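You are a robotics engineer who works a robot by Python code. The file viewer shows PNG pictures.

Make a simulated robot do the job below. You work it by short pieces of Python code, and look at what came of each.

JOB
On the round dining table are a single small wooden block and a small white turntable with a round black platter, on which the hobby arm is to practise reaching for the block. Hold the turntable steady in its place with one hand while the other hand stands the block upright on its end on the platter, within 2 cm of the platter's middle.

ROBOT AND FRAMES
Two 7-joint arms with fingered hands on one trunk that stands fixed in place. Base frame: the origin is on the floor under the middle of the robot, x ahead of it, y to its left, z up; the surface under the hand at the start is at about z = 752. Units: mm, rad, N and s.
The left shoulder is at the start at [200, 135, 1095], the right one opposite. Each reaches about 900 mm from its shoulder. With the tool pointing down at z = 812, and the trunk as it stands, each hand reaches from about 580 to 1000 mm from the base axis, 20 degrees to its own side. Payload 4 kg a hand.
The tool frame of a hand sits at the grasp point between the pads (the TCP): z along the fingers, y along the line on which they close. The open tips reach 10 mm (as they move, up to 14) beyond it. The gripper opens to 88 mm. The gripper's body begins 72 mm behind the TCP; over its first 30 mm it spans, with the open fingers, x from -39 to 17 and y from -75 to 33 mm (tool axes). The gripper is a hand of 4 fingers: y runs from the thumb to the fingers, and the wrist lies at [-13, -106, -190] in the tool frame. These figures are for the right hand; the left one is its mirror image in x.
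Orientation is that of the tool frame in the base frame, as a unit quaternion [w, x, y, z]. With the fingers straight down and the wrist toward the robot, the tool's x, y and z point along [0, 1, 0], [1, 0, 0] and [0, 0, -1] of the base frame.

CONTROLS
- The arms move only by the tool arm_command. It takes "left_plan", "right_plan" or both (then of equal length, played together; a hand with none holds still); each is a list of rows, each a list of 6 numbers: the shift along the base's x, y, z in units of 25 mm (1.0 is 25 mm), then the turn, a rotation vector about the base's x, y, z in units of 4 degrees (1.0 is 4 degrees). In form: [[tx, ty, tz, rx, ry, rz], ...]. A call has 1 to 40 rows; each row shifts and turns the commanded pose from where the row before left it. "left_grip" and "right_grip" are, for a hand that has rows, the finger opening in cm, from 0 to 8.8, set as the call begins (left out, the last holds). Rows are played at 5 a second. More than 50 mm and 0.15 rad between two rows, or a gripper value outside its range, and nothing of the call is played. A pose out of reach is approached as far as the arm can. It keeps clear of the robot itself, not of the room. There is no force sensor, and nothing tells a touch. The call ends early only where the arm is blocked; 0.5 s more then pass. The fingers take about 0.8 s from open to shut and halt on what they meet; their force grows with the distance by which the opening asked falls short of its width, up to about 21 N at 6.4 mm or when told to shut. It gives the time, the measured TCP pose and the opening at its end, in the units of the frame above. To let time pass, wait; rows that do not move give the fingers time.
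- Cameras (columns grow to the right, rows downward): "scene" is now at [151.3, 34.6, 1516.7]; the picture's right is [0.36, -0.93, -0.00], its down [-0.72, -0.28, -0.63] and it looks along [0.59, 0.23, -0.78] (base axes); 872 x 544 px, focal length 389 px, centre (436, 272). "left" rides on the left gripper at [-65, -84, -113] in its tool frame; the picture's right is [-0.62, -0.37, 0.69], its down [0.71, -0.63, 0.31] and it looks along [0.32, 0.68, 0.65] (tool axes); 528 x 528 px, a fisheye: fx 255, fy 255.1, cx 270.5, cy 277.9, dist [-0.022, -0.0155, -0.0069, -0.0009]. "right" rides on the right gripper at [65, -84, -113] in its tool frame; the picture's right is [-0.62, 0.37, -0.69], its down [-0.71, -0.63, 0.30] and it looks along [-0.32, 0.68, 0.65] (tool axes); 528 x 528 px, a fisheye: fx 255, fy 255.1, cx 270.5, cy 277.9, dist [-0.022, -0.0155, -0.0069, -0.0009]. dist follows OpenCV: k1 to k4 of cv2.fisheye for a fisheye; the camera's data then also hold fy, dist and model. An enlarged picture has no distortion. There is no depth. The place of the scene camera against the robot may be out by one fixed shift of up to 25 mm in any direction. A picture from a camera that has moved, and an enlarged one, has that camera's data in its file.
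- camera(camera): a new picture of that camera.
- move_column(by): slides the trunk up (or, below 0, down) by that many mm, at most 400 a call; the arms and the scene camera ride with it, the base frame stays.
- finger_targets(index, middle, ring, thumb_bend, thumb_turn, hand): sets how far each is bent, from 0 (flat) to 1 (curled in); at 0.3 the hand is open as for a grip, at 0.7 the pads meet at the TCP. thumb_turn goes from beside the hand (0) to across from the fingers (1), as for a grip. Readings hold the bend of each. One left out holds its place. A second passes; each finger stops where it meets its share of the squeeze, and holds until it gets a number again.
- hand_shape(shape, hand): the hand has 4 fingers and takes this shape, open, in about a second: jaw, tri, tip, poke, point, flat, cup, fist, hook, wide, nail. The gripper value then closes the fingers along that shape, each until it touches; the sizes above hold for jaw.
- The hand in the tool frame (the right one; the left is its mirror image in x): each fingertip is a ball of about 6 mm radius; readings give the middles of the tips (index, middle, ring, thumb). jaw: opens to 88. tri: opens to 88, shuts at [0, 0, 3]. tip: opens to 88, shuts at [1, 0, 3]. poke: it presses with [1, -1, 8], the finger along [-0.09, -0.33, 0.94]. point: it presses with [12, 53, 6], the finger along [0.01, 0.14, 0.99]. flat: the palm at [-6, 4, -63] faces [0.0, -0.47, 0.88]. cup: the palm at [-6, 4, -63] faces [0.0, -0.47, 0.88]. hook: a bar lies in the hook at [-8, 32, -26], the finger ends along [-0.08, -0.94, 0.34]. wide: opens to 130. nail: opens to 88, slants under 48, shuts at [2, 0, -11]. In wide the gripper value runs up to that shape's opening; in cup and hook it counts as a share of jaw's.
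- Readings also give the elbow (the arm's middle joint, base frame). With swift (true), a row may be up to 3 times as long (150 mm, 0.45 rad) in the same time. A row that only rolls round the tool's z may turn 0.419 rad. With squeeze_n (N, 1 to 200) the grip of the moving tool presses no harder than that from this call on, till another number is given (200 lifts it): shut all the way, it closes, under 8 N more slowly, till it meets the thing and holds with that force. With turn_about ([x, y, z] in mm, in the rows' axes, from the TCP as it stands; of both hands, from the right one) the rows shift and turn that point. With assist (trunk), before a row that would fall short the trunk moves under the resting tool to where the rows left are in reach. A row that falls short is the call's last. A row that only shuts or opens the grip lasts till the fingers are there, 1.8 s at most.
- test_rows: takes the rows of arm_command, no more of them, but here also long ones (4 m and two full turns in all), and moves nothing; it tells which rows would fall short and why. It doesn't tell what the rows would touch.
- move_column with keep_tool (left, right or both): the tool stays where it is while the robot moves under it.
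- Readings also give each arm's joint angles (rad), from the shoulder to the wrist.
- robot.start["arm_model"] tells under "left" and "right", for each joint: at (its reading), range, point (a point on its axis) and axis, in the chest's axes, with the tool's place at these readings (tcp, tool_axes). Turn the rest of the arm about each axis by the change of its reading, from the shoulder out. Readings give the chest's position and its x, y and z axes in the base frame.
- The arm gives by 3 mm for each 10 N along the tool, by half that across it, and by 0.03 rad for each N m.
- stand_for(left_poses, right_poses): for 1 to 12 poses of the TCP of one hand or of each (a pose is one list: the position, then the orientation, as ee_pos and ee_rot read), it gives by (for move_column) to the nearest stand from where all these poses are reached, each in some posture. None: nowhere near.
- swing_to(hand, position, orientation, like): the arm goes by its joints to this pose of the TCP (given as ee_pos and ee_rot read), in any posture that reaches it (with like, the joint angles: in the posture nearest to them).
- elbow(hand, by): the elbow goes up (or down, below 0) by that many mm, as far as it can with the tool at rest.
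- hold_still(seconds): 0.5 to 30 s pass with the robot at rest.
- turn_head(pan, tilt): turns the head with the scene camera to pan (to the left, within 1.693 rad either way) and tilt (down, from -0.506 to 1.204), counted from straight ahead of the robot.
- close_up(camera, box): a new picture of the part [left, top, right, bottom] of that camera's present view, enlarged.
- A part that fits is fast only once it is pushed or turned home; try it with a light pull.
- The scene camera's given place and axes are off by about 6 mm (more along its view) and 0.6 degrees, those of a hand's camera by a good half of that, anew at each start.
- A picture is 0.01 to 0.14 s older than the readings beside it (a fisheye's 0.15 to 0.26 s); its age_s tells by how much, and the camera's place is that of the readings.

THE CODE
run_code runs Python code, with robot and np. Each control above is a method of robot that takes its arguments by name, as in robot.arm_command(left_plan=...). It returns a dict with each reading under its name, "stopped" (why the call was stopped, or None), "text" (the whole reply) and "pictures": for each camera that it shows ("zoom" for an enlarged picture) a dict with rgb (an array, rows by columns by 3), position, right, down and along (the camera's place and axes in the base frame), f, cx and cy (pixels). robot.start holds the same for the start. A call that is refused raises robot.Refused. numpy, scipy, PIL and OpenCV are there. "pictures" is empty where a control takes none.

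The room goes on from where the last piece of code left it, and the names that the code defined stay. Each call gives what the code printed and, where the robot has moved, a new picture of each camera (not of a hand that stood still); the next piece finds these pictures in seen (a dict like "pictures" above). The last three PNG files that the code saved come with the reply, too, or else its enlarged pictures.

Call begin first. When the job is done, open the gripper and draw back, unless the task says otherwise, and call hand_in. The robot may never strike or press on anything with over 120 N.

Request:
begin()

```text
The code runs in /workdir/runs/start0.
time_s: 0.0
left_ee_pos: [535.5, 347.5, 1027.7]
left_ee_rot: [0.0, 0.707, 0.707, 0.0]
left_width: 87.7
left_shape: jaw
left_bend: [0.3, 0.3, 0.3, 0.3, 0.97]
left_fingertips: [[-4.5, 49.2, 1.6], [8.9, 51.0, 3.5], [23.9, 50.4, 0.1], [-0.1, -50.1, 0.5]]
left_joint angles: [0.682, 0.157, -0.099, 2.316, 1.225, 0.482, -1.847]
left_elbow: [269.3, 194.2, 1445.1]
right_ee_pos: [601.8, -207.5, 958.8]
right_ee_rot: [-0.001, 0.707, 0.707, 0.0]
right_width: 87.5
right_shape: jaw
right_bend: [0.3, 0.3, 0.3, 0.3, 0.97]
right_fingertips: [[4.6, 48.5, 1.7], [-9.6, 50.5, 3.6], [-22.3, 50.9, 0.3], [0.2, -49.8, 1.4]]
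right_joint angles: [0.019, 0.323, -0.297, 2.421, 2.283, 0.339, -2.499]
right_elbow: [348.9, -148.7, 1423.5]
trunk travel left (down, up): [-550.0, 220.0]
chest position: [201.4, 0.1, 1094.4]
chest axes: [[1.0, 0.0004, -0.0013], [-0.0004, 1.0, -0.0001], [0.0013, 0.0001, 1.0]]
head pan, tilt: [0.367, 0.887]
at 0 s; pictures: scene, right, left
```

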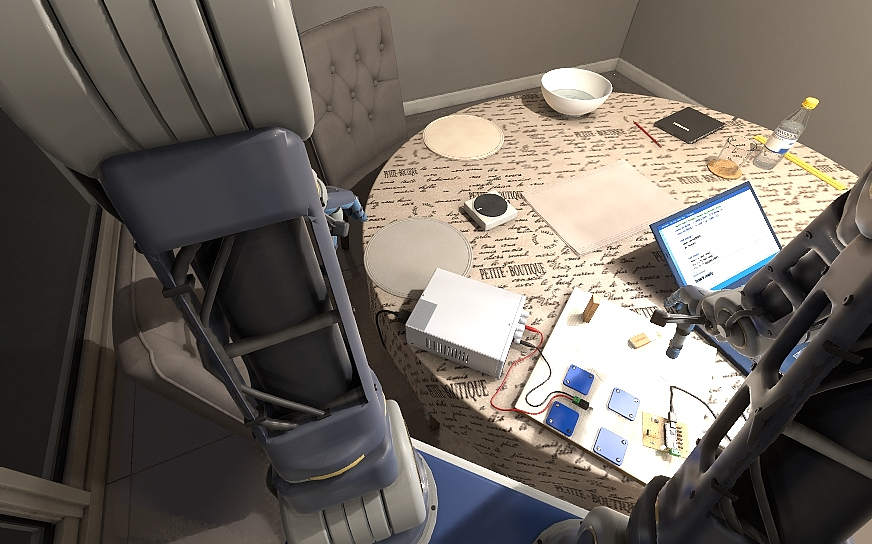

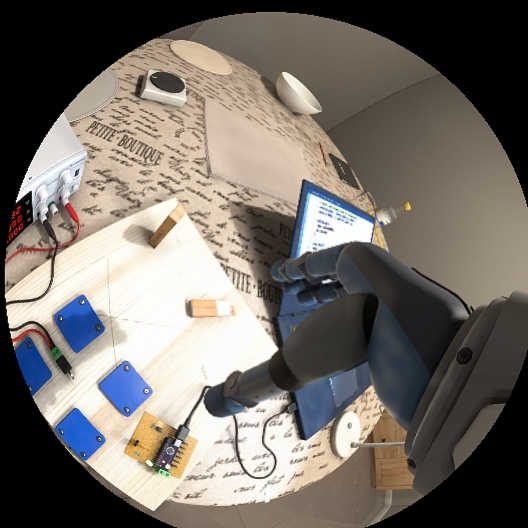

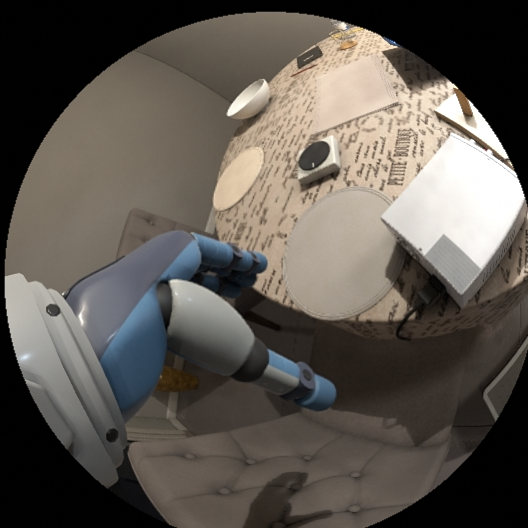

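```python
import numpy as np
from PIL import Image
print(robot.start.keys())
print(robot.start['arm_model'])
for k,v in robot.start['pictures'].items():
    print(k,{a:b for a,b in v.items() if a!='rgb'})
z1=robot.close_up(camera='scene',box=[560,270,720,380])
z2=robot.close_up(camera='scene',box=[440,170,540,250])
z3=robot.close_up(camera='right',box=[130,190,270,330])
for i,z in enumerate([z1,z2,z3]):
    p=z['pictures']['zoom']; print({a:b for a,b in p.items() if a!='rgb'}, p['rgb'].shape)
    Image.fromarray(p['rgb']).save(f'z{i}.png')
```

```text
dict_keys(['stopped', 'text', 'time_s', 'left_ee_pos', 'left_ee_rot', 'left_width', 'left_shape', 'left_bend', 'left_fingertips', 'left_joint angles', 'left_elbow', 'right_ee_pos', 'right_ee_rot', 'right_width', 'right_shape', 'right_bend', 'right_fingertips', 'right_joint angles', 'right_elbow', 'trunk travel left (down, up)', 'chest position', 'chest axes', 'head pan, tilt', 'pictures', 'arm_model'])
{'left': {'at': [0.68277, 0.15621, -0.10001, 2.31535, 1.22452, 0.48241, -1.84569], 'range': [[-2.16421, 2.16421], [-1.46608, 2.05949], [-2.56563, 2.56563], [0.03491, 2.56563], [-2.86234, 2.86234], [-2.00713, 2.00713], [-3.00197, 3.00197]], 'point': [[-1.2, 134.9, -149.5], [-1.4, 134.9, 0.5], [11.5, 145.5, 107.4], [67.6, 196.0, 350.9], [132.7, 261.9, 293.9], [226.9, 358.9, 123.8], [269.2, 359.0, 68.0]], 'axis': [[-0.0013, -0.0001, 1.0], [-0.631, 0.7758, -0.0007], [-0.1195, -0.0981, -0.988], [-0.7044, 0.7097, 0.0147], [-0.4336, -0.4466, 0.7826], [-0.7677, -0.2717, -0.5804], [-0.603, -0.0002, 0.7977]], 'slides': [False, False, False, False, False, False, False], 'tcp': [333.2, 346.4, -65.8], 'tool_axes': [[-0.0003, 1.0, 0.0], [1.0, 0.0003, 0.0015], [0.0015, 0.0, -1.0]]}, 'right': {'at': [0.0192, 0.32376, -0.29583, 2.4213, 2.28237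, 0.33894, -2.49844], 'range': [[-2.16421, 2.16421], [-1.46608, 2.05949], [-2.56563, 2.56563], [0.03491, 2.56563], [-2.86234, 2.86234], [-2.00713, 2.00713], [-3.00197, 3.00197]], 'point': [[-1.2, -135.1, -149.5], [-1.4, -135.1, 0.5], [32.9, -135.8, 103.1], [146.2, -148.8, 331.1], [215.4, -177.9, 252.5], [292.9, -221.2, 54.1], [335.1, -221.2, -1.8]], 'axis': [[0.0013, 0.0001, -1.0], [0.0193, 0.9998, 0.0001], [0.3169, -0.0062, 0.9485], [0.2949, 0.9511, -0.0923], [0.3564, -0.1991, -0.9129], [0.4788, -0.8001, 0.3614], [0.6029, 0.0003, -0.7978]], 'slides': [False, False, False, False, False, False, False], 'tcp': [399.1, -208.5, -135.6], 'tool_axes': [[-0.0004, 1.0, 0.0001], [1.0, 0.0004, 0.0014], [0.0014, 0.0001, -1.0]]}}
scene {'position': array([ 151.3,   34.6, 1516.7]), 'right': array([ 3.588e-01, -9.334e-01, -4.000e-04]), 'down': array([-0.7238, -0.278 , -0.6315]), 'along': array([ 0.5894,  0.2268, -0.7754]), 'f': 389.4, 'cx': 436.0, 'cy': 272.0, 'age_s': 0.034}
right {'position': array([ 518.3, -141.9, 1069.4]), 'right': array([ 0.3693, -0.6192,  0.693 ]), 'down': array([-0.6297, -0.7151, -0.3035]), 'along': array([ 0.6835, -0.3243, -0.654 ]), 'f': 255.0, 'cx': 270.5, 'cy': 277.9, 'fy': 255.1, 'dist': array([-0.022 , -0.0155, -0.0069, -0.0009]), 'model': 'fisheye', 'age_s': 0.177}
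left {'position': array([ 452.7,  281.9, 1140. ]), 'right': array([-0.3678, -0.6209, -0.6923]), 'down': array([-0.63  ,  0.7139, -0.3057]), 'along': array([ 0.684 ,  0.3236, -0.6537]), 'f': 255.0, 'cx': 270.5, 'cy': 277.9, 'fy': 255.1, 'dist': array([-0.022 , -0.0155, -0.0069, -0.0009]), 'model': 'fisheye', 'age_s': 0.231}
{'position': array([ 151.3,   34.6, 1516.7]), 'right': array([ 3.588e-01, -9.334e-01, -4.000e-04]), 'down': array([-0.7238, -0.278 , -0.6315]), 'along': array([ 0.5894,  0.2268, -0.7754]), 'f': 1925.6, 'cx': -572.9, 'cy': 9.9, 'age_s': 0.034} (544, 872, 3)
{'position': array([ 151.3,   34.6, 1516.7]), 'right': array([ 3.588e-01, -9.334e-01, -4.000e-04]), 'down': array([-0.7238, -0.278 , -0.6315]), 'along': array([ 0.5894,  0.2268, -0.7754]), 'f': 2647.7, 'cx': 68.8, 'cy': 693.6, 'age_s': 0.034} (544, 872, 3)
{'position': array([ 518.3, -141.9, 1069.4]), 'right': array([ 0.3693, -0.6192,  0.693 ]), 'down': array([-0.6297, -0.7151, -0.3035]), 'along': array([ 0.6835, -0.3243, -0.654 ]), 'f': 807.6, 'cx': 529.6, 'cy': 334.8, 'age_s': 0.177} (528, 528, 3)
at 0 s; pictures: z0.png, z1.png, z2.png
```

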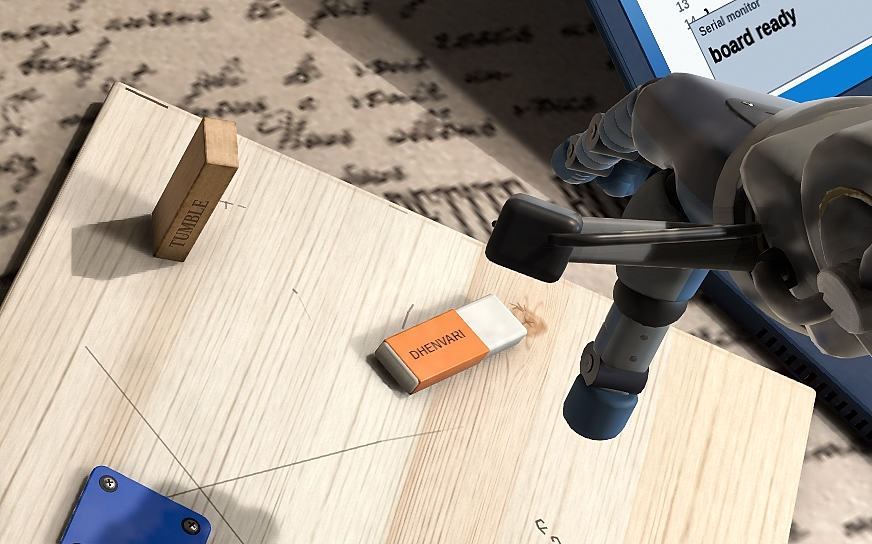

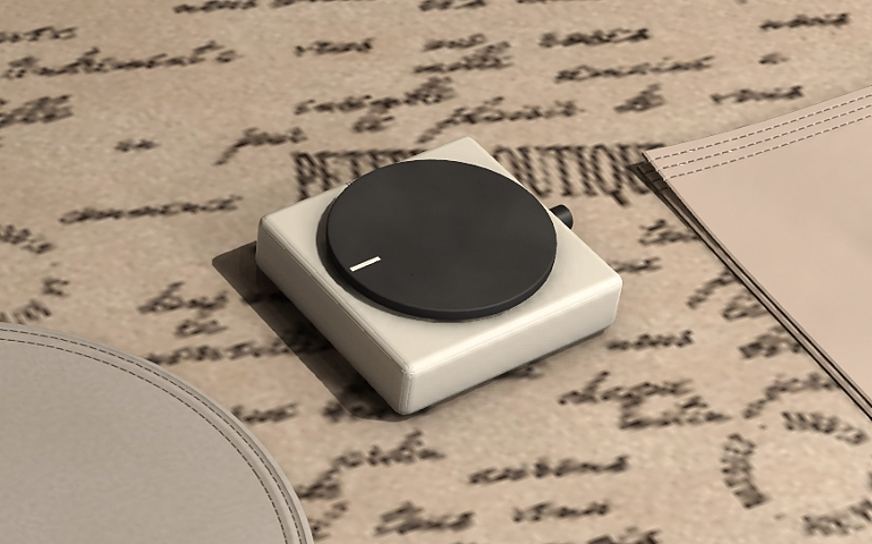

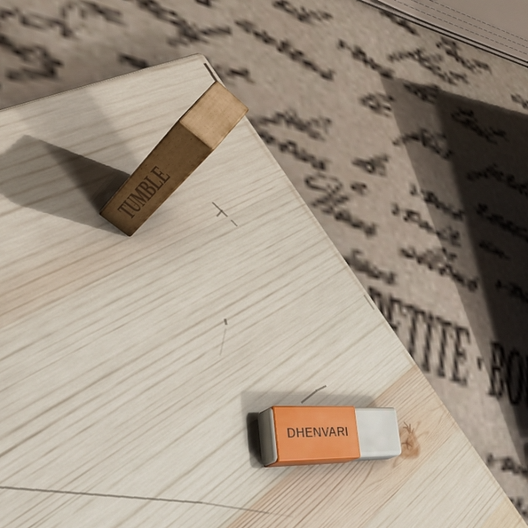

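```python
import cv2
from scipy.spatial.transform import Rotation as R
def ray(p,u,v):
    if p.get('model')=='fisheye':
        K=np.array([[p['f'],0,p['cx']],[0,p['fy'],p['cy']],[0,0,1.]])
        x,y=cv2.fisheye.undistortPoints(np.array([[[u,v]]],float),K,np.array(p['dist'],float))[0,0]
    else:
        x=(u-p['cx'])/p['f'];y=(v-p['cy'])/p['f']
    d=x*np.array(p['right'])+y*np.array(p['down'])+np.array(p['along'])
    return np.array(p['position'],float),d/np.linalg.norm(d)
def onz(p,u,v,z):
    o,d=ray(p,u,v); return o+d*(z-o[2])/d[2]
def tri(*rs):
    A=np.zeros((3,3));b=np.zeros(3)
    for o,d in rs:
        M=np.eye(3)-np.outer(d,d);A+=M;b+=M@o
    x=np.linalg.solve(A,b)
    return x,[round(float(np.linalg.norm(np.cross(x-o,d))),1) for o,d in rs]
def proj(p,X):
    X=np.array(X,float)-p['position']
    c=np.array([X@p['right'],X@p['down'],X@p['along']])
    if p.get('model')=='fisheye':
        r=np.hypot(c[0],c[1]);th=np.arctan2(r,c[2]);k=p['dist']
        td=th*(1+k[0]*th**2+k[1]*th**4+k[2]*th**6+k[3]*th**8)
        return np.array([p['cx']+p['f']*td*c[0]/r,p['cy']+p['fy']*td*c[1]/r])
    return np.array([p['cx']+p['f']*c[0]/c[2],p['cy']+p['f']*c[1]/c[2]])
np.set_printoptions(precision=1,suppress=True)
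S1=z1['pictures']['zoom'];S2=z2['pictures']['zoom'];R1=z3['pictures']['zoom']
for a,b in [((203,118),(217,82)),((236,122),(249,110)),((238,168),(213,151)),((206,163),(180,122)),((154,256),(100,213)),((185,262),(131,237)),((117,82),(201,54))]:
    print(tri(ray(S1,*a),ray(R1,*b)))
z4=robot.close_up(camera='left',box=[280,120,360,200])
z5=robot.close_up(camera='right',box=[125,50,205,130])
L1=z4['pictures']['zoom'];R2=z5['pictures']['zoom']
Image.fromarray(L1['rgb']).save('z0.png');Image.fromarray(R2['rgb']).save('z1.png')
```

```text
(array([ 728.1, -102.9,  838. ]), [2.6, 2.6])
(array([ 730.6, -116.3,  838.2]), [2.9, 2.9])
(array([ 704.5, -119.8,  840.1]), [2.9, 2.9])
(array([ 702.4, -106.8,  840.3]), [2.6, 2.6])
(array([ 698.7, -106.3,  771.3]), [2.6, 2.6])
(array([ 700.2, -119.7,  771.8]), [2.6, 2.6])
(array([800.6, -76.4, 761.6]), [2.6, 2.6])
at 0 s; pictures: z0.png, z1.png
```

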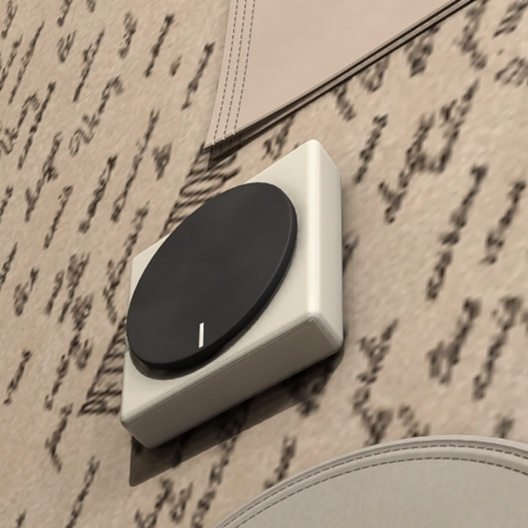

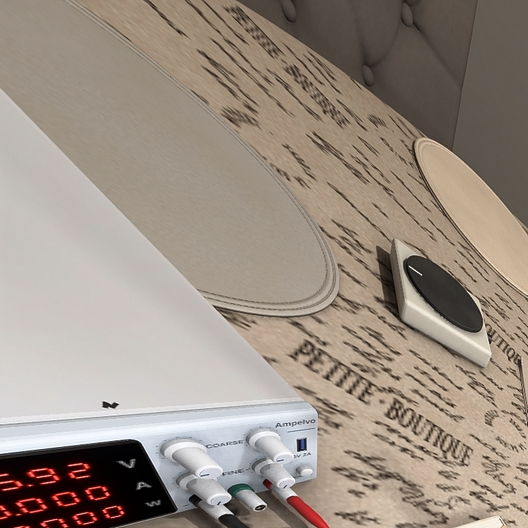

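```python
for a,b in [((410,366),(317,315)),((260,219),(121,419)),((622,279),(316,141)),((470,137),(132,258)),((405,415),(343,345)),((351,270),(201,347)),((380,259),(202,323))]:
    print(tri(ray(S2,*a),ray(L1,*b)))
print('right')
for a,b,c in [((410,366),(317,315),(404,303)),((260,219),(121,419),(394,238)),((622,279),(316,141),(490,353)),((351,270),(201,347),(408,267)),((380,259),(202,323),(421,273))]:
    print(tri(ray(L1,*b),ray(R2,*c)),tri(ray(S2,*a),ray(R2,*c)))
print(robot.start['text'])
```

```text
(array([898.3, 179.3, 795.4]), [2.3, 2.3])
(array([954.8, 260. , 801.5]), [0.9, 0.9])
(array([981.5, 114.6, 793. ]), [1.2, 1.2])
(array([1042.3,  195.5,  796.9]), [0.3, 0.3])
(array([895.8, 178.5, 773.6]), [0.6, 0.6])
(array([935. , 215.4, 804.7]), [0.9, 0.9])
(array([945.7, 206.7, 804.7]), [0.6, 0.6])
right
(array([905.3, 176. , 781.2]), [4.6, 4.6]) (array([919.1, 185.7, 771.3]), [5.3, 5.3])
(array([971.4, 258.8, 783.7]), [4.7, 4.7]) (array([983.5, 269.6, 773.4]), [2.8, 2.8])
(array([986.6, 111.9, 784.1]), [3.5, 3.5]) (array([999.8, 118.1, 774.9]), [2.9, 2.9])
(array([945.3, 213.3, 790.9]), [4.6, 4.6]) (array([956.4, 222.1, 781.9]), [3.5, 3.5])
(array([954.6, 204.8, 793.6]), [3.6, 3.6]) (array([963.9, 211.9, 786.1]), [2.5, 2.5])
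time_s: 0.0
left_ee_pos: [535.5, 347.5, 1027.7]
left_ee_rot: [0.0, 0.707, 0.707, 0.0]
left_width: 87.7
left_shape: jaw
left_bend: [0.3, 0.3, 0.3, 0.3, 0.97]
left_fingertips: [[-4.5, 49.2, 1.6], [8.9, 51.0, 3.5], [23.9, 50.4, 0.1], [-0.1, -50.1, 0.5]]
left_joint angles: [0.682, 0.157, -0.099, 2.316, 1.225, 0.482, -1.847]
left_elbow: [269.3, 194.2, 1445.1]
right_ee_pos: [601.8, -207.5, 958.8]
right_ee_rot: [-0.001, 0.707, 0.707, 0.0]
right_width: 87.5
right_shape: jaw
right_bend: [0.3, 0.3, 0.3, 0.3, 0.97]
right_fingertips: [[4.6, 48.5, 1.7], [-9.6, 50.5, 3.6], [-22.3, 50.9, 0.3], [0.2, -49.8, 1.4]]
right_joint angles: [0.019, 0.323, -0.297, 2.421, 2.283, 0.339, -2.499]
right_elbow: [348.9, -148.7, 1423.5]
trunk travel left (down, up): [-550.0, 220.0]
chest position: [201.4, 0.1, 1094.4]
chest axes: [[1.0, 0.0004, -0.0013], [-0.0004, 1.0, -0.0001], [0.0013, 0.0001, 1.0]]
head pan, tilt: [0.367, 0.887]
at 0 s; pictures: none, as the robot has not moved
```

```python
P0=robot.start['pictures']
print('laptop TL',tri(ray(P0['scene'],650,224),ray(P0['right'],303,180)))
print('laptop TR',tri(ray(P0['scene'],749,181),ray(P0['right'],377,213)))
print('psu corners',tri(ray(P0['scene'],438,268),ray(P0['left'],381,217)),tri(ray(P0['scene'],526,296),ray(P0['left'],452,137)),tri(ray(P0['scene'],406,324),ray(P0['left'],461,296)))
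ST=dict(robot.start)
def upd(r):
    for k,v in r.items():
        if k not in('pictures',): ST[k]=v
    return r
def q2R(q): return R.from_quat([q[1],q[2],q[3],q[0]])
def R2q(r):
    q=r.as_quat(); return [float(q[3]),float(q[0]),float(q[1]),float(q[2])]
def pose(h): return np.array(ST[h+'_ee_pos'],float),q2R(ST[h+'_ee_rot'])
def rows_to(h,p,r=None,step=30,astep=0.1,n=None,frm=None):
    p0,r0=pose(h) if frm is None else frm
    d=np.array(p,float)-p0
    w=np.zeros(3) if r is None else (r*r0.inv()).as_rotvec()
    if n is None: n=max(1,int(np.ceil(max(np.linalg.norm(d)/step,np.linalg.norm(w)/astep))))
    return [[float(x) for x in np.r_[d/n/25,np.degrees(w)/n/4]]]*n
def show(h):
    p,r=pose(h); print(h,p,np.round(r.as_matrix().T,3).tolist(),'w',ST[h+'_width'],'q',ST[h+'_joint angles'],'el',ST[h+'_elbow'])
def go(h,p,r=None,step=30,astep=0.1,grip=None,**kw):
    a={h+'_plan':rows_to(h,p,r,step,astep)}
    if grip is not None:a[h+'_grip']=grip
    res=upd(robot.arm_command(**a,**kw))
    if res['stopped']:print('STOPPED',res['stopped'])
    show(h); return res
def yz(y,z):
    y=np.array(y,float);z=np.array(z,float);z/=np.linalg.norm(z);y=y-z*(y@z);y/=np.linalg.norm(y)
    return R.from_matrix(np.c_[np.cross(y,z),y,z])
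print(robot.test_rows(left_plan=rows_to('left',[850,300,930]))['text'])
```

```text
laptop TL (array([ 949.5, -193.8,  880.1]), [1.3, 1.3])
laptop TR (array([1159.3, -401.6,  912.4]), [4.8, 4.8])
psu corners (array([671.6, 230.2, 847.6]), [0.5, 0.5]) (array([674.5,  29.7, 833.6]), [2.6, 2.6]) (array([512.1, 237.5, 849.8]), [0.0, 0.0])
every row is in reach
left fingertips at the last pose, as now bent (base frame): [[898.0, 294.0, 929.0], [899.0, 308.0, 928.0], [899.0, 322.0, 931.0], [799.0, 298.0, 930.0]]
at 0 s; pictures: scene
```

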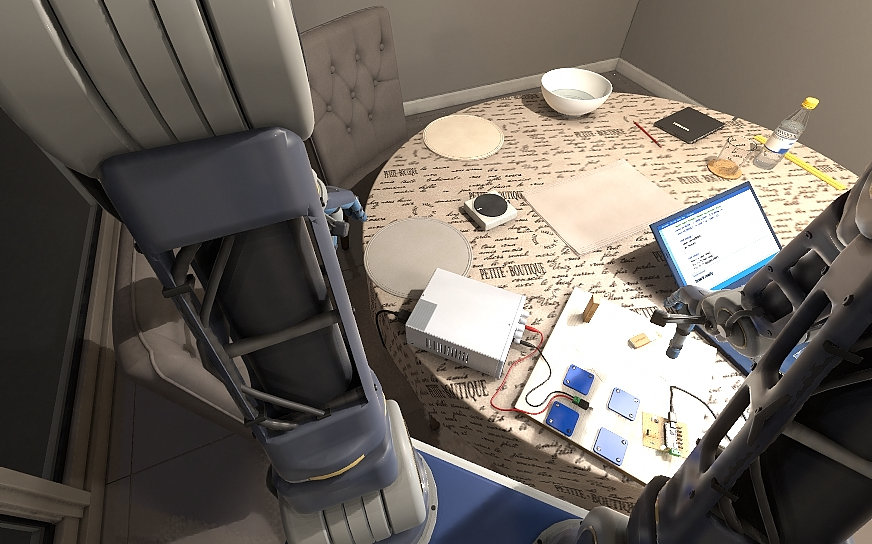

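```python
r=go('left',[880,300,920])
def zoom_at(cam,X,half=50,name=None,P=None):
    if P is None: P=robot.camera(camera=cam)['pictures'][cam]
    u,v=proj(P,X)
    H,W=P['rgb'].shape[:2]
    hx=half*W/H
    u=min(max(u,hx),W-hx);v=min(max(v,half),H-half)
    z=robot.close_up(camera=cam,box=[int(u-hx),int(v-half),int(u+hx),int(v+half)])['pictures']['zoom']
    if name: Image.fromarray(z['rgb']).save(name)
    return z
LA=zoom_at('left',[980,190,780],65,'z0.png')
```

```text
left [881.2 299.3 920.5] [[-0.001, 1.0, 0.0], [1.0, 0.001, 0.0], [0.0, 0.0, -1.0]] w 87.7 q [0.138, 0.991, -0.3, 1.22, 0.962, 0.471, -0.995] el [518.9, 190.8, 1261.9]
at 4 s; pictures: scene, left, z0.png
```

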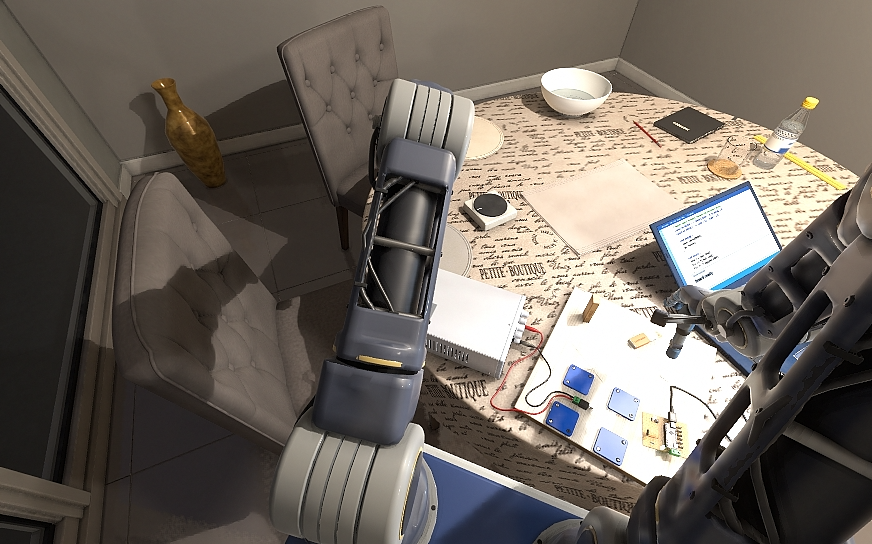

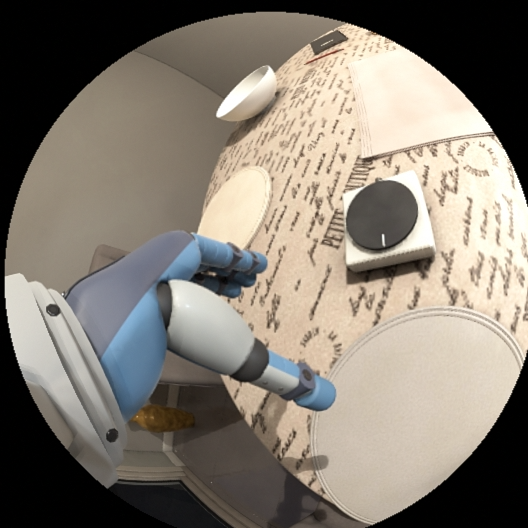

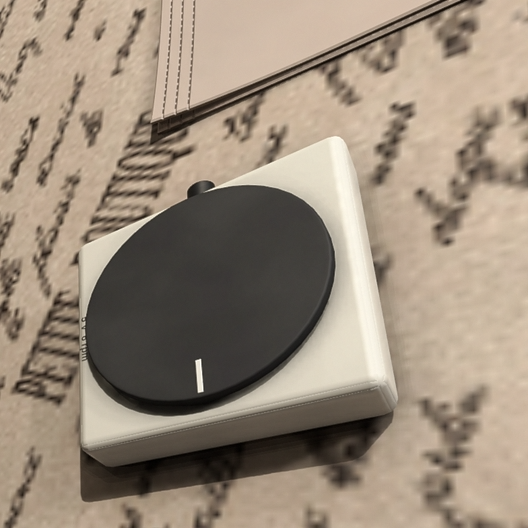

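```python
r=go('left',[960,215,900])
LB=zoom_at('left',[980,190,780],80,'z0.png')
r=go('left',[950,40,900])
LC=zoom_at('left',[980,190,780],70,'z1.png')
```

```text
left [958.3 213.6 899.7] [[-0.0, 1.0, -0.001], [1.0, -0.0, -0.001], [-0.001, -0.001, -1.0]] w 87.7 q [-0.035, 1.251, -0.51, 0.78, 0.873, 0.618, -0.569] el [550.7, 140.3, 1176.4]
left [948.9  41.  899. ] [[-0.001, 1.0, 0.0], [1.0, 0.001, 0.0], [0.0, 0.0, -1.0]] w 87.7 q [-0.37, 1.239, -0.644, 0.88, 0.831, 0.552, -0.267] el [534.3, 27.7, 1185.7]
at 7 s; pictures: scene, left, z0.png, z1.png
```

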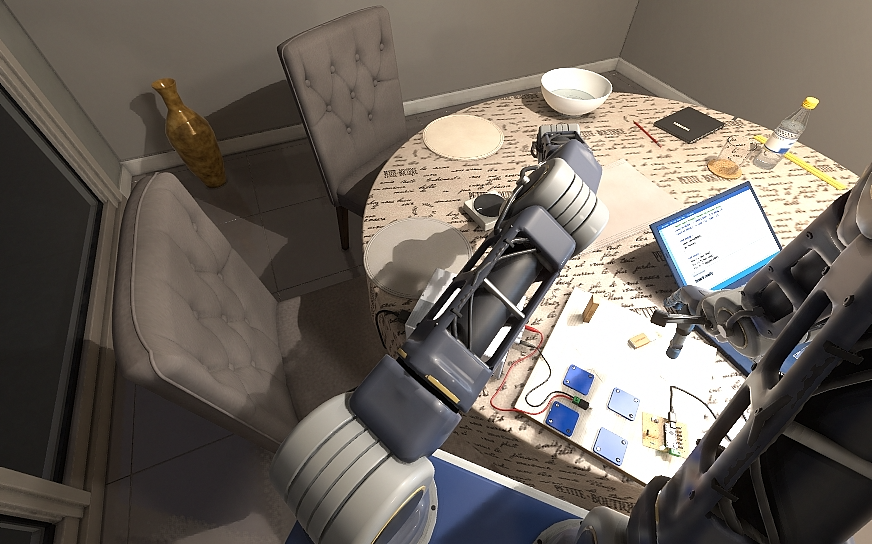

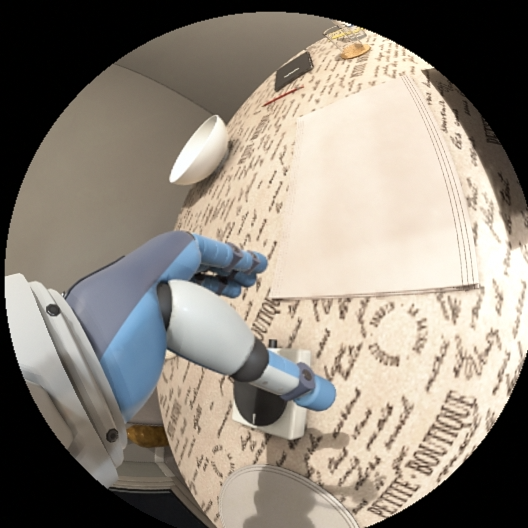

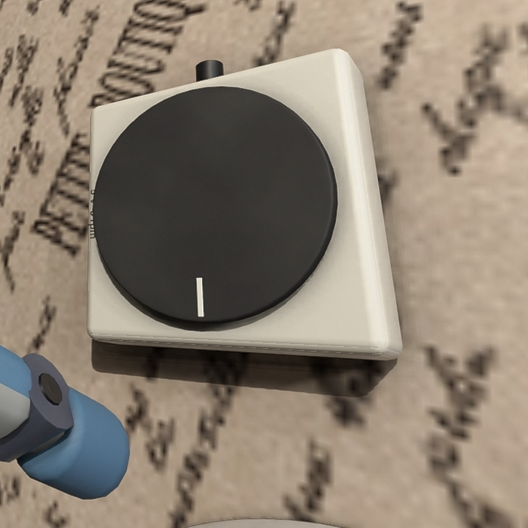

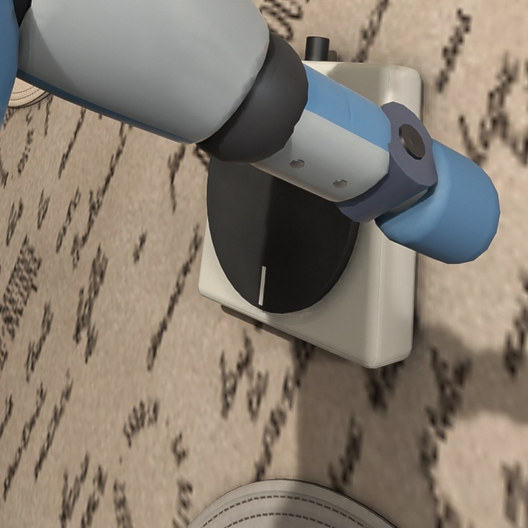

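```python
m_out=tri(ray(L1,201,347),ray(LA,200.5,392.5),ray(LB,200.5,316.5),ray(LC,260.5,304));print('mark out',m_out)
m_in=tri(ray(L1,202,323),ray(LA,198.5,359.5),ray(LB,199.5,278),ray(LC,264,266.5));print('mark in',m_in)
print('knob tip top',tri(ray(LA,200,181),ray(LB,209,61),ray(LC,318,37)))
zt=(m_out[0][2]+m_in[0][2])/2
def platter_fit(P,seed,z,thr=85):
    g=P['rgb'].astype(float).mean(2)
    m=(g<thr).astype(np.uint8)
    m=cv2.morphologyEx(m,cv2.MORPH_OPEN,np.ones((31,31),np.uint8))
    n,l=cv2.connectedComponents(m);mm=(l==l[seed[1],seed[0]]).astype(np.uint8)
    c=max(cv2.findContours(mm,cv2.RETR_EXTERNAL,cv2.CHAIN_APPROX_NONE)[0],key=len)[:,0]
    X=np.array([onz(P,u,v,z) for u,v in c[::4]])
    A=np.c_[2*X[:,0],2*X[:,1],np.ones(len(X))];s=np.linalg.lstsq(A,(X[:,:2]**2).sum(1),rcond=None)[0]
    return s[:2],np.sqrt(s[2]+s[0]**2+s[1]**2)
print(platter_fit(LA,(210,280),zt),platter_fit(LB,(210,200),zt))
def rect(P,z,c,half=90,s=4,ang=0):
    n=int(2*half*s);ii,jj=np.mgrid[0:n,0:n]
    a=half-ii/s;b=half-jj/s
    ca,sa=np.cos(ang),np.sin(ang)
    X=np.stack([c[0]+a*ca-b*sa,c[1]+a*sa+b*ca,np.full(a.shape,z)],-1)-P['position']
    x=X@P['right'];y=X@P['down'];w=X@P['along']
    return cv2.remap(P['rgb'],(P['cx']+P['f']*x/w).astype(np.float32),(P['cy']+P['f']*y/w).astype(np.float32),cv2.INTER_LINEAR)
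def grid(im,half,s,d=10):
    im=im.copy();n=im.shape[0]
    for k in np.arange(-half//d*d,half+1,d):
        p=int((half-k)*s)
        if 0<=p<n:
            col=(255,0,0) if k==0 else (0,200,255) if k%50==0 else (0,255,0)
            im[p,::3]=col;im[::3,p]=col
    return im
d=m_in[0]-m_out[0];print(np.degrees(np.arctan2(d[1],d[0])))
print('corner near',tri(ray(LA,383,381),ray(LB,378,345),ray(LC,368,363)))
print('corner left',tri(ray(LA,81,445),ray(LB,88,332),ray(LC,199,290)))
print('corner right',tri(ray(LA,336,137),ray(LB,336,50),ray(LC,388,66)))
print('bottom near',tri(ray(LA,396,405),ray(LB,401,352),ray(LC,410,352)))
```

```text
mark out (array([951.3, 211.7, 787.8]), [3.9, 3.2, 2.9, 3.3])
mark in (array([962.2, 202.7, 788.2]), [3.8, 3.1, 2.9, 3.2])
knob tip top (array([1041.3,  139.3,  767.2]), [1.5, 2.6, 3.1])
(array([983.8, 186.6]), np.float64(48.26921853768613)) (array([988.4, 180.8]), np.float64(46.98182058479239))
-39.58295216119007
corner near (array([912.3, 174.1, 775.4]), [2.0, 4.0, 2.3])
corner left (array([980.1, 260.1, 774.9]), [1.7, 3.7, 3.1])
corner right (array([998.3, 107.2, 774.2]), [0.7, 3.0, 2.4])
bottom near (array([911.8, 173. , 750.8]), [1.3, 3.3, 2.3])
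at 7 s; pictures: none, as the robot has not moved
```

```python
CAL=[]
def snap(cam):
    res=upd(robot.camera(camera=cam));P=res['pictures'][cam];P['cam']=cam
    if cam!='scene': P['pose']=pose(cam)
    CAL.append(P);return P
for c in('left','right'):
    P=dict(P0[c]);P['cam']=c;P['pose']=(np.array(robot.start[c+'_ee_pos']),q2R(robot.start[c+'_ee_rot']));CAL.append(P)
snap('left')
r=upd(robot.hand_shape(shape='wide',hand='right'));print(r['right_bend'],r['right_fingertips'],r['right_width'])
for g in (12,11,10):
    r=upd(robot.arm_command(right_plan=[[0]*6],right_grip=g));print(g,r['right_bend'],r['right_fingertips'],r['right_width'])
for b in (0,0.5,0.7,0.85,1.0):
    r=upd(robot.finger_targets(ring=b,hand='right'));print(b,r['right_bend'],r['right_fingertips'],r['right_width'])
```

```text
[0.13, 0.16, 0.13, 0.0, 1.0] [[4.3, 67.8, -8.4], [-9.4, 70.3, -11.2], [-22.9, 69.7, -13.4], [-0.8, -69.9, -11.9]] 119.9
12 [0.15, 0.19, 0.17, 0.0, 1.0] [[5.5, 65.1, -6.4], [-9.2, 65.5, -6.5], [-23.2, 66.3, -9.4], [-0.3, -65.7, -8.8]] 112.8
11 [0.24, 0.22, 0.21, 0.0, 1.0] [[5.7, 59.5, -3.0], [-8.8, 61.1, -3.8], [-23.1, 61.2, -6.3], [0.2, -60.5, -4.7]] 108.2
10 [0.26, 0.26, 0.25, 0.09, 0.97] [[5.1, 54.8, -0.7], [-8.3, 56.3, 0.1], [-22.7, 55.9, -3.4], [1.2, -54.4, -2.6]] 98.9
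0 [0.26, 0.26, 0.01, 0.02, 1.0] [[5.1, 54.8, -0.7], [-8.3, 56.3, 0.1], [-26.5, 80.4, -19.0], [0.5, -56.2, -2.4]] 96.3
0.5 [0.26, 0.26, 0.38, 0.08, 0.97] [[5.1, 54.8, -0.7], [-8.3, 56.3, 0.1], [-24.4, 40.9, 2.2], [0.5, -56.2, -2.4]] 97.0
0.7 [0.26, 0.26, 0.67, 0.06, 0.98] [[5.1, 54.8, -0.7], [-8.3, 56.3, 0.1], [-23.5, 8.4, 1.5], [-0.2, -56.6, -1.8]] 97.0
0.85 [0.26, 0.26, 0.8, 0.0, 0.97] [[5.1, 54.8, -0.7], [-8.3, 56.3, 0.1], [-20.3, -12.7, -15.6], [-0.2, -56.6, -1.8]] 97.0
1.0 [0.26, 0.26, 0.92, 0.0, 0.97] [[5.1, 54.8, -0.7], [-8.3, 56.3, 0.1], [-19.3, -18.9, -39.1], [-0.2, -56.6, -1.8]] 97.0
at 17 s; pictures: scene, right
```

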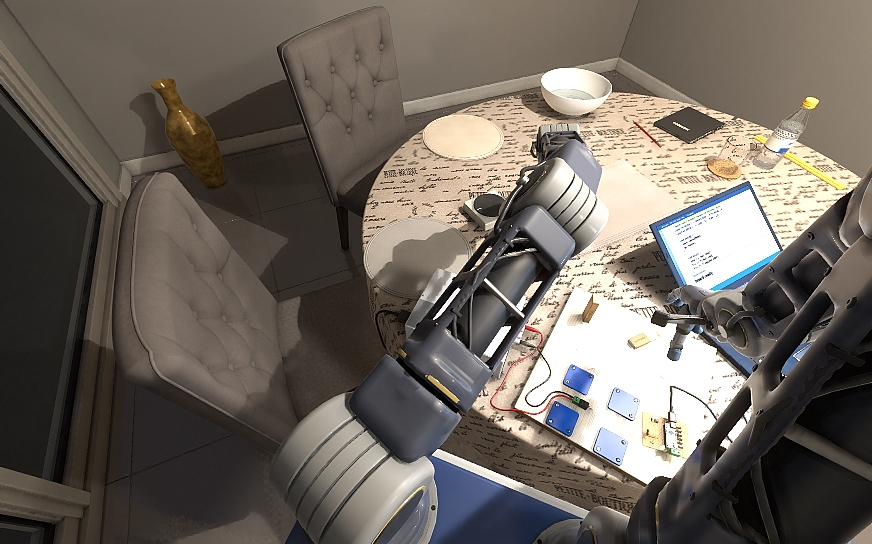

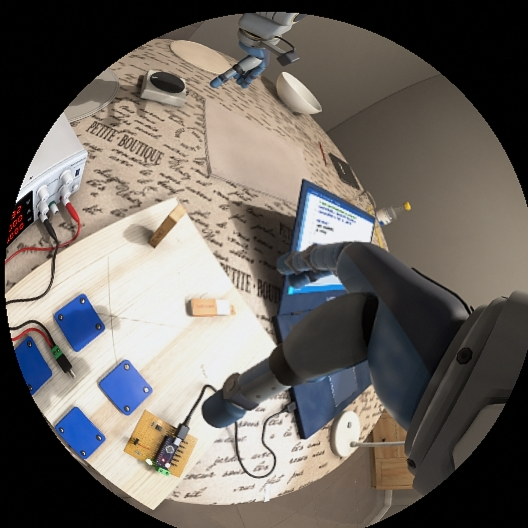

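```python
r=upd(robot.hand_shape(shape='wide',hand='right'))
r=upd(robot.arm_command(right_plan=[[0]*6]*3,right_grip=13));print(r['right_bend'],r['right_fingertips'],r['right_width'])
r=upd(robot.finger_targets(index=0,middle=0,ring=0,thumb_bend=0,hand='right'));print(r['right_bend'],r['right_fingertips'],r['right_width'])
r=upd(robot.hand_shape(shape='jaw',hand='right'))
r=go('left',[860,60,930])
r=go('right',[601,-230,1010],R.from_euler('y',-25,degrees=True)*pose('right')[1])
snap('left');snap('right')
Z=zoom_at('right',[800,50,1020],110,'z0.png')
```

```text
[0.13, 0.15, 0.12, 0.0, 1.0] [[5.3, 70.9, -11.9], [-9.1, 70.9, -11.4], [-23.2, 72.3, -14.4], [0.1, -71.4, -12.7]] 129.0
[0.0, 0.11, 0.03, 0.07, 1.0] [[9.4, 81.4, -21.1], [-9.3, 77.5, -7.6], [-27.2, 79.9, -17.6], [-12.9, -64.3, -7.3]] 131.5
left [861.4  59.8 930.4] [[0.0, 1.0, -0.001], [1.0, 0.0, 0.001], [0.001, -0.001, -1.0]] w 87.7 q [-0.384, 0.895, -0.445, 1.452, 0.876, 0.283, -0.572] el [486.8, 35.4, 1294.1]
right [ 602.1 -223.5  995.1] [[-0.003, 1.0, 0.002], [0.955, 0.002, 0.296], [0.296, 0.003, -0.955]] w 85.5 q [-0.016, 0.272, -0.449, 2.56, 2.491, 0.716, -2.773] el [330.1, -147.7, 1434.0]
at 24 s; pictures: scene, right, left, z0.png
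```

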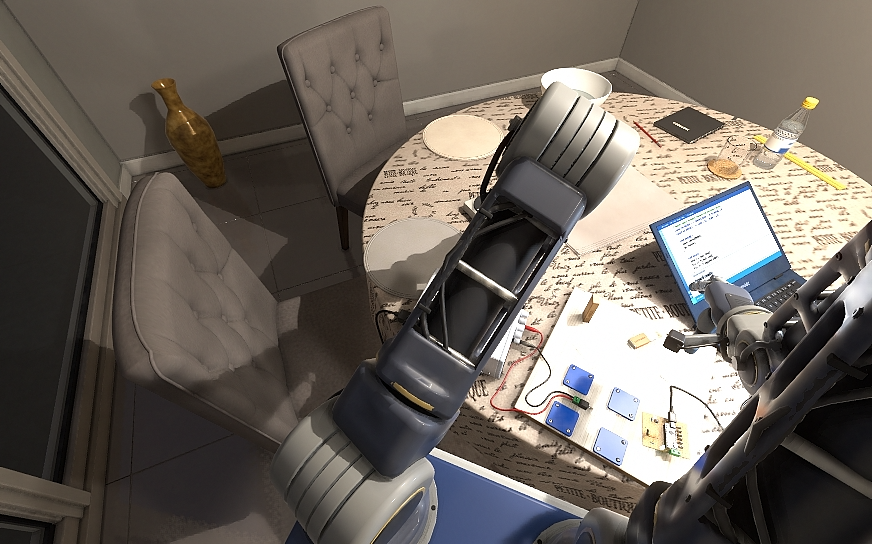

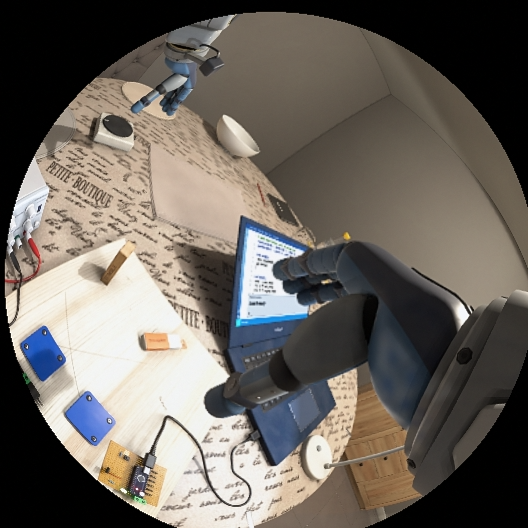

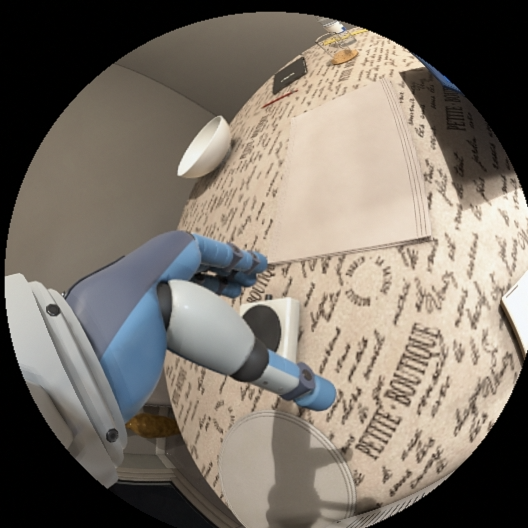

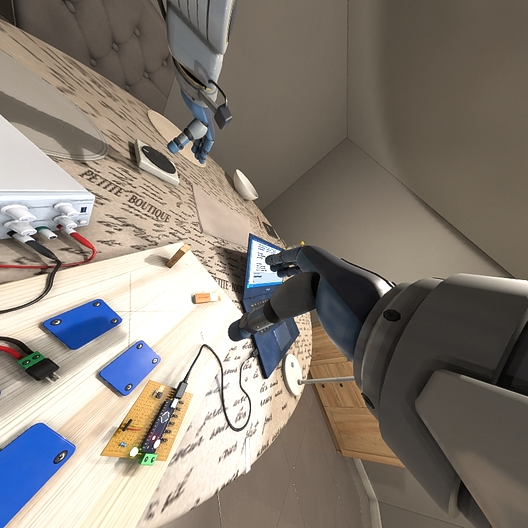

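```python
from scipy.optimize import least_squares
AM=robot.start['arm_model']
def fk(h,q,chest=None):
    m=AM[h];Rm=np.eye(3);t=np.zeros(3);pts=[]
    for i in range(7):
        p=np.array(m['point'][i]);a=np.array(m['axis'][i]);a=a/np.linalg.norm(a)
        pts.append(Rm@p+t)
        Ri=R.from_rotvec(a*(q[i]-m['at'][i])).as_matrix()
        t=t+Rm@(p-Ri@p);Rm=Rm@Ri
    c=np.array(ST['chest position'] if chest is None else chest)
    return Rm@np.array(m['tcp'])+t+c,R.from_matrix(Rm@np.array(m['tool_axes']).T),np.array(pts)+c
for h in('left','right'):
    p,r_,pts=fk(h,ST[h+'_joint angles']);print(p,ST[h+'_ee_pos'],pts[3])
for q4 in(0.035,0.2,0.4,0.6,0.8,1.0):
    q=list(AM['right']['at']);q[3]=q4
    p,r_,pts=fk('right',q);print(q4,np.linalg.norm(pts[5]-pts[1]),r_.inv().apply(pts[5]-p))
def seg(a,b,r0,r1=None,n=6):
    r1=r0 if r1 is None else r1
    return [np.r_[np.array(a)*(1-t)+np.array(b)*t,r0*(1-t)+r1*t] for t in np.linspace(0,1,n)]
def handmodel(h,half=50,tz=0):
    S=seg((-13,-106,-190),(-13,-58,-127),45,36)
    for x in(-24,2):
        S+=seg((x,-35,-105),(x,15,-72),17)
    S+=seg((0,-42,-88),(0,-(half*0.4+26),-45),20,13)+seg((0,-(half*0.4+26),-45),(0,-half,tz),11,8)
    for x0,x1 in((8,5),(-10,-9),(-28,-23)):
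        S+=seg((x0,20,-66),(x0,25+half*0.5,-35),11,10,4)+seg((x0,25+half*0.5,-35),(x1,half,tz),10,8,4)
    S+=[np.r_[68,-90,-119,22]]+seg((68,-90,-119),(10,-90,-160),9)
    S=np.array(S)
    if h=='left':S[:,0]*=-1
    return S
def place(S,p,r): 
    o=S.copy();o[:,:3]=r.apply(S[:,:3])+p;return o
def clear(A,B):
    D=np.linalg.norm(A[:,None,:3]-B[None,:,:3],axis=2)-A[:,None,3]-B[None,:,3]
    i,j=np.unravel_index(D.argmin(),D.shape);return D.min(),i,j
def hd(a): a=np.radians(a);return np.array([np.cos(a),np.sin(a),0])
K=np.array([0,0,1.])
def ori(h,yhead,tilt):
    zh=hd(yhead+(90 if h=='right' else -90));t=np.radians(tilt)
    return yz(hd(yhead),zh*np.sin(t)-K*np.cos(t))
def wrist(h,p,r): return p+r.apply([-13 if h=='right' else 13,-106,-190])
C=np.array([988,184,0.]);ua=-38.5;u=hd(ua);v=hd(ua+90)
SH={'left':np.array([200,135.]),'right':np.array([200,-135.])}
for hold,plc in(('right','left'),('left','right')):
  for th in(30,40,50,60):
    rh=ori(hold,ua if hold=='right' else ua+90,th)
    ph=C+(-v if hold=='right' else -u)*36+K*768-rh.apply([0,0,-5])
    A=place(handmodel(hold,62,-5),ph,rh);wh=wrist(hold,ph,rh)
    best=[]
    for tp in range(0,91,10):
      for yh in range(-60,90,3):
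        rp=ori(plc,yh,tp);pp=C+K*848;w=wrist(plc,pp,rp)
        if np.linalg.norm(w[:2]-SH[plc])>662:continue
        c=clear(A,place(handmodel(plc,25,2),pp,rp))
        best.append((round(c[0]),tp,yh,int(c[1]),int(c[2])))
    best.sort(reverse=True)
    bt={}
    for b in best: bt.setdefault(b[1],b)
    print(hold,th,'reach',round(np.linalg.norm(wh[:2]-SH[hold])),'wz',round(wh[2]),list(bt.values())[:7])
```

```text
[861.3  59.1 930.4] [860.9, 59.5, 928.9] [ 486.6   35.  1293.4]
[ 601.6 -224.2  996.3] [602.1, -223.5, 995.1] [ 329.1 -149.5 1433.3]
0.035 681.1707467571244 [ -12.6 -105.9 -189.8]
0.2 683.9862209163728 [ -12.6 -105.9 -189.8]
0.4 681.1837023281008 [ -12.6 -105.9 -189.8]
0.6 671.5994767204943 [ -12.6 -105.9 -189.8]
0.8 655.3303759161962 [ -12.6 -105.9 -189.8]
1.0 632.5409183455578 [ -12.6 -105.9 -189.8]
right 30 reach 677 wz 922 [(22, 90, 18, 54, 54), (17, 80, 18, 54, 54), (8, 70, 18, 54, 18), (8, 20, 51, 54, 7), (0, 60, 18, 54, 18), (-3, 30, 21, 54, 5), (-4, 50, 18, 54, 18)]
right 40 reach 655 wz 901 [(34, 90, 18, 54, 54), (28, 80, 18, 54, 54), (26, 70, 18, 54, 54), (22, 60, 18, 54, 19), (18, 50, 18, 54, 5), (15, 40, 18, 54, 5), (14, 20, 51, 54, 5)]
right 50 reach 636 wz 877 [(50, 90, 18, 54, 54), (45, 80, 18, 54, 54), (43, 70, 18, 54, 54), (42, 60, 18, 54, 54), (40, 50, 18, 54, 5), (36, 40, 18, 54, 5), (31, 30, 21, 54, 5)]
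right 60 reach 622 wz 849 [(63, 80, 18, 17, 29), (63, 70, 18, 54, 54), (62, 90, 18, 23, 26), (62, 60, 18, 54, 54), (62, 50, 18, 54, 20), (59, 40, 18, 54, 5), (54, 30, 21, 54, 5)]
left 30 reach 615 wz 922 [(13, 90, -15, 54, 54), (6, 80, -15, 54, 18), (-5, 70, -15, 54, 18), (-19, 60, -18, 54, 18)]
left 40 reach 597 wz 901 [(18, 90, -15, 54, 54), (15, 80, -15, 54, 54), (14, 70, -15, 54, 18), (1, 60, -18, 54, 5)]
left 50 reach 582 wz 877 [(30, 90, -15, 54, 54), (29, 70, -15, 54, 54), (28, 80, -15, 54, 54), (19, 60, -18, 54, 5)]
left 60 reach 571 wz 849 [(47, 90, -15, 54, 54), (47, 70, -15, 54, 54), (46, 80, -15, 54, 54), (39, 60, -18, 54, 5)]
at 24 s; pictures: none, as the robot has not moved
```

```python
r=upd(robot.turn_head(pan=-0.9,tilt=0.7))
Image.fromarray(r['pictures']['scene']['rgb']).save('z0.png') if r['pictures'] else None
SR=robot.camera(camera='scene')['pictures']['scene']
Image.fromarray(SR['rgb']).save('z0.png')
r=upd(robot.turn_head(pan=0.0,tilt=0.887))
```

```text
at 27 s; pictures: scene, z0.png
```

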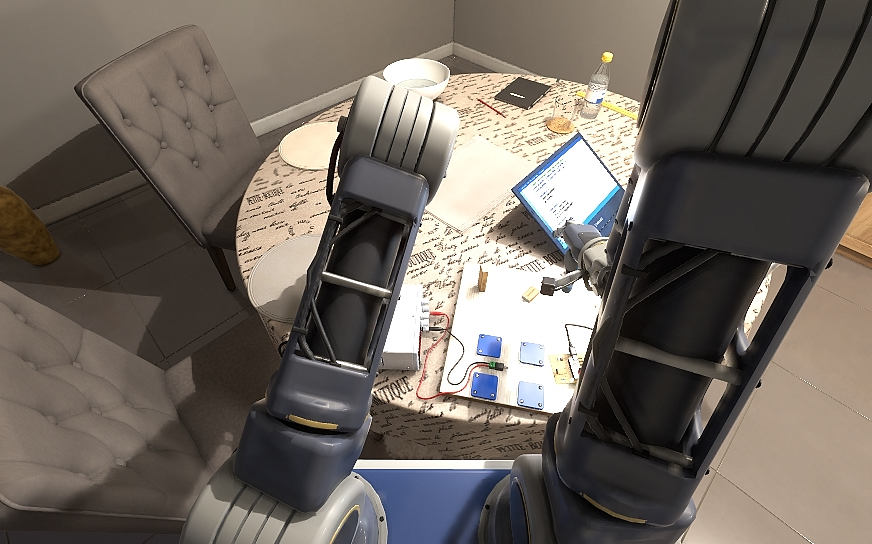

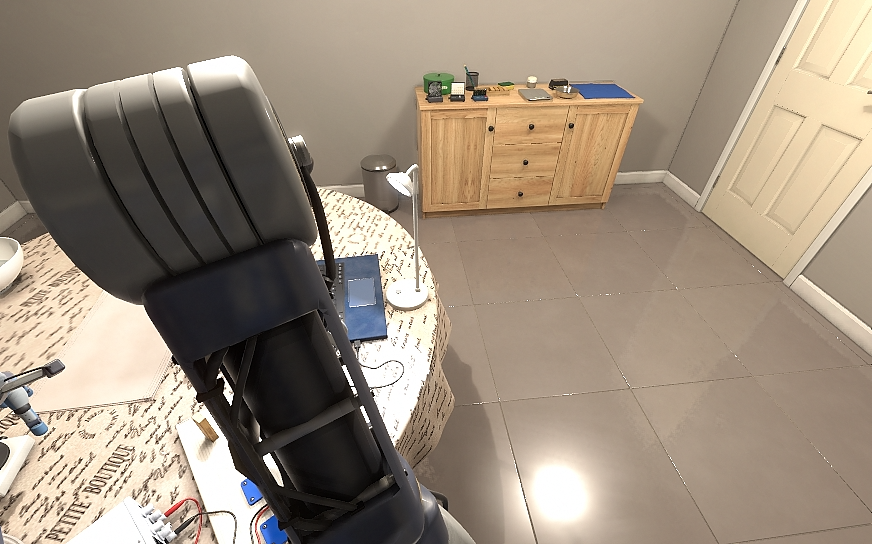

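```python
print('lamp',onz(SR,407,295,770))
np.set_printoptions(precision=2,suppress=True)
r=go('left',[900,200,930],ori('left',18,30));snap('left')
r=go('left',[940,200,920],ori('left',18,55));snap('left')
LD=zoom_at('left',[988,184,780],80,'z0.png')
r=go('left',[880,250,930],ori('left',60,50));snap('left')
r=go('left',[860,230,930],ori('left',-30,20));snap('left')
```

```text
lamp [ 695.2 -668.1  770. ]
left [899.7 199.9 932.1] [[-0.269, 0.823, -0.501], [0.95, 0.311, 0.0], [0.156, -0.476, -0.866]] w 87.7 q [0.237, 0.953, 0.009, 1.332, 1.272, 0.368, -0.855] el [506.7, 209.0, 1274.5]
left [940.2 199.6 920.9] [[-0.178, 0.544, -0.82], [0.952, 0.307, -0.003], [0.251, -0.781, -0.572]] w 87.7 q [0.398, 1.192, 0.185, 1.075, 1.466, 0.62, -0.913] el [525.0, 263.4, 1192.2]
left [879.6 250.7 930.7] [[-0.558, 0.322, -0.764], [0.501, 0.865, -0.001], [0.661, -0.384, -0.645]] w 87.7 q [-0.169, 0.969, -0.536, 1.696, 2.845, 0.511, -1.356] el [514.3, 99.1, 1272.6]
left [860.  231.7 928.4] [[0.47, 0.815, -0.34], [0.867, -0.499, 0.002], [-0.168, -0.295, -0.94]] w 87.7 q [0.117, 1.182, -0.559, 0.927, 1.337, 1.25, -1.295] el [541.2, 193.5, 1206.3]
at 36 s; pictures: scene, left, z0.png
```

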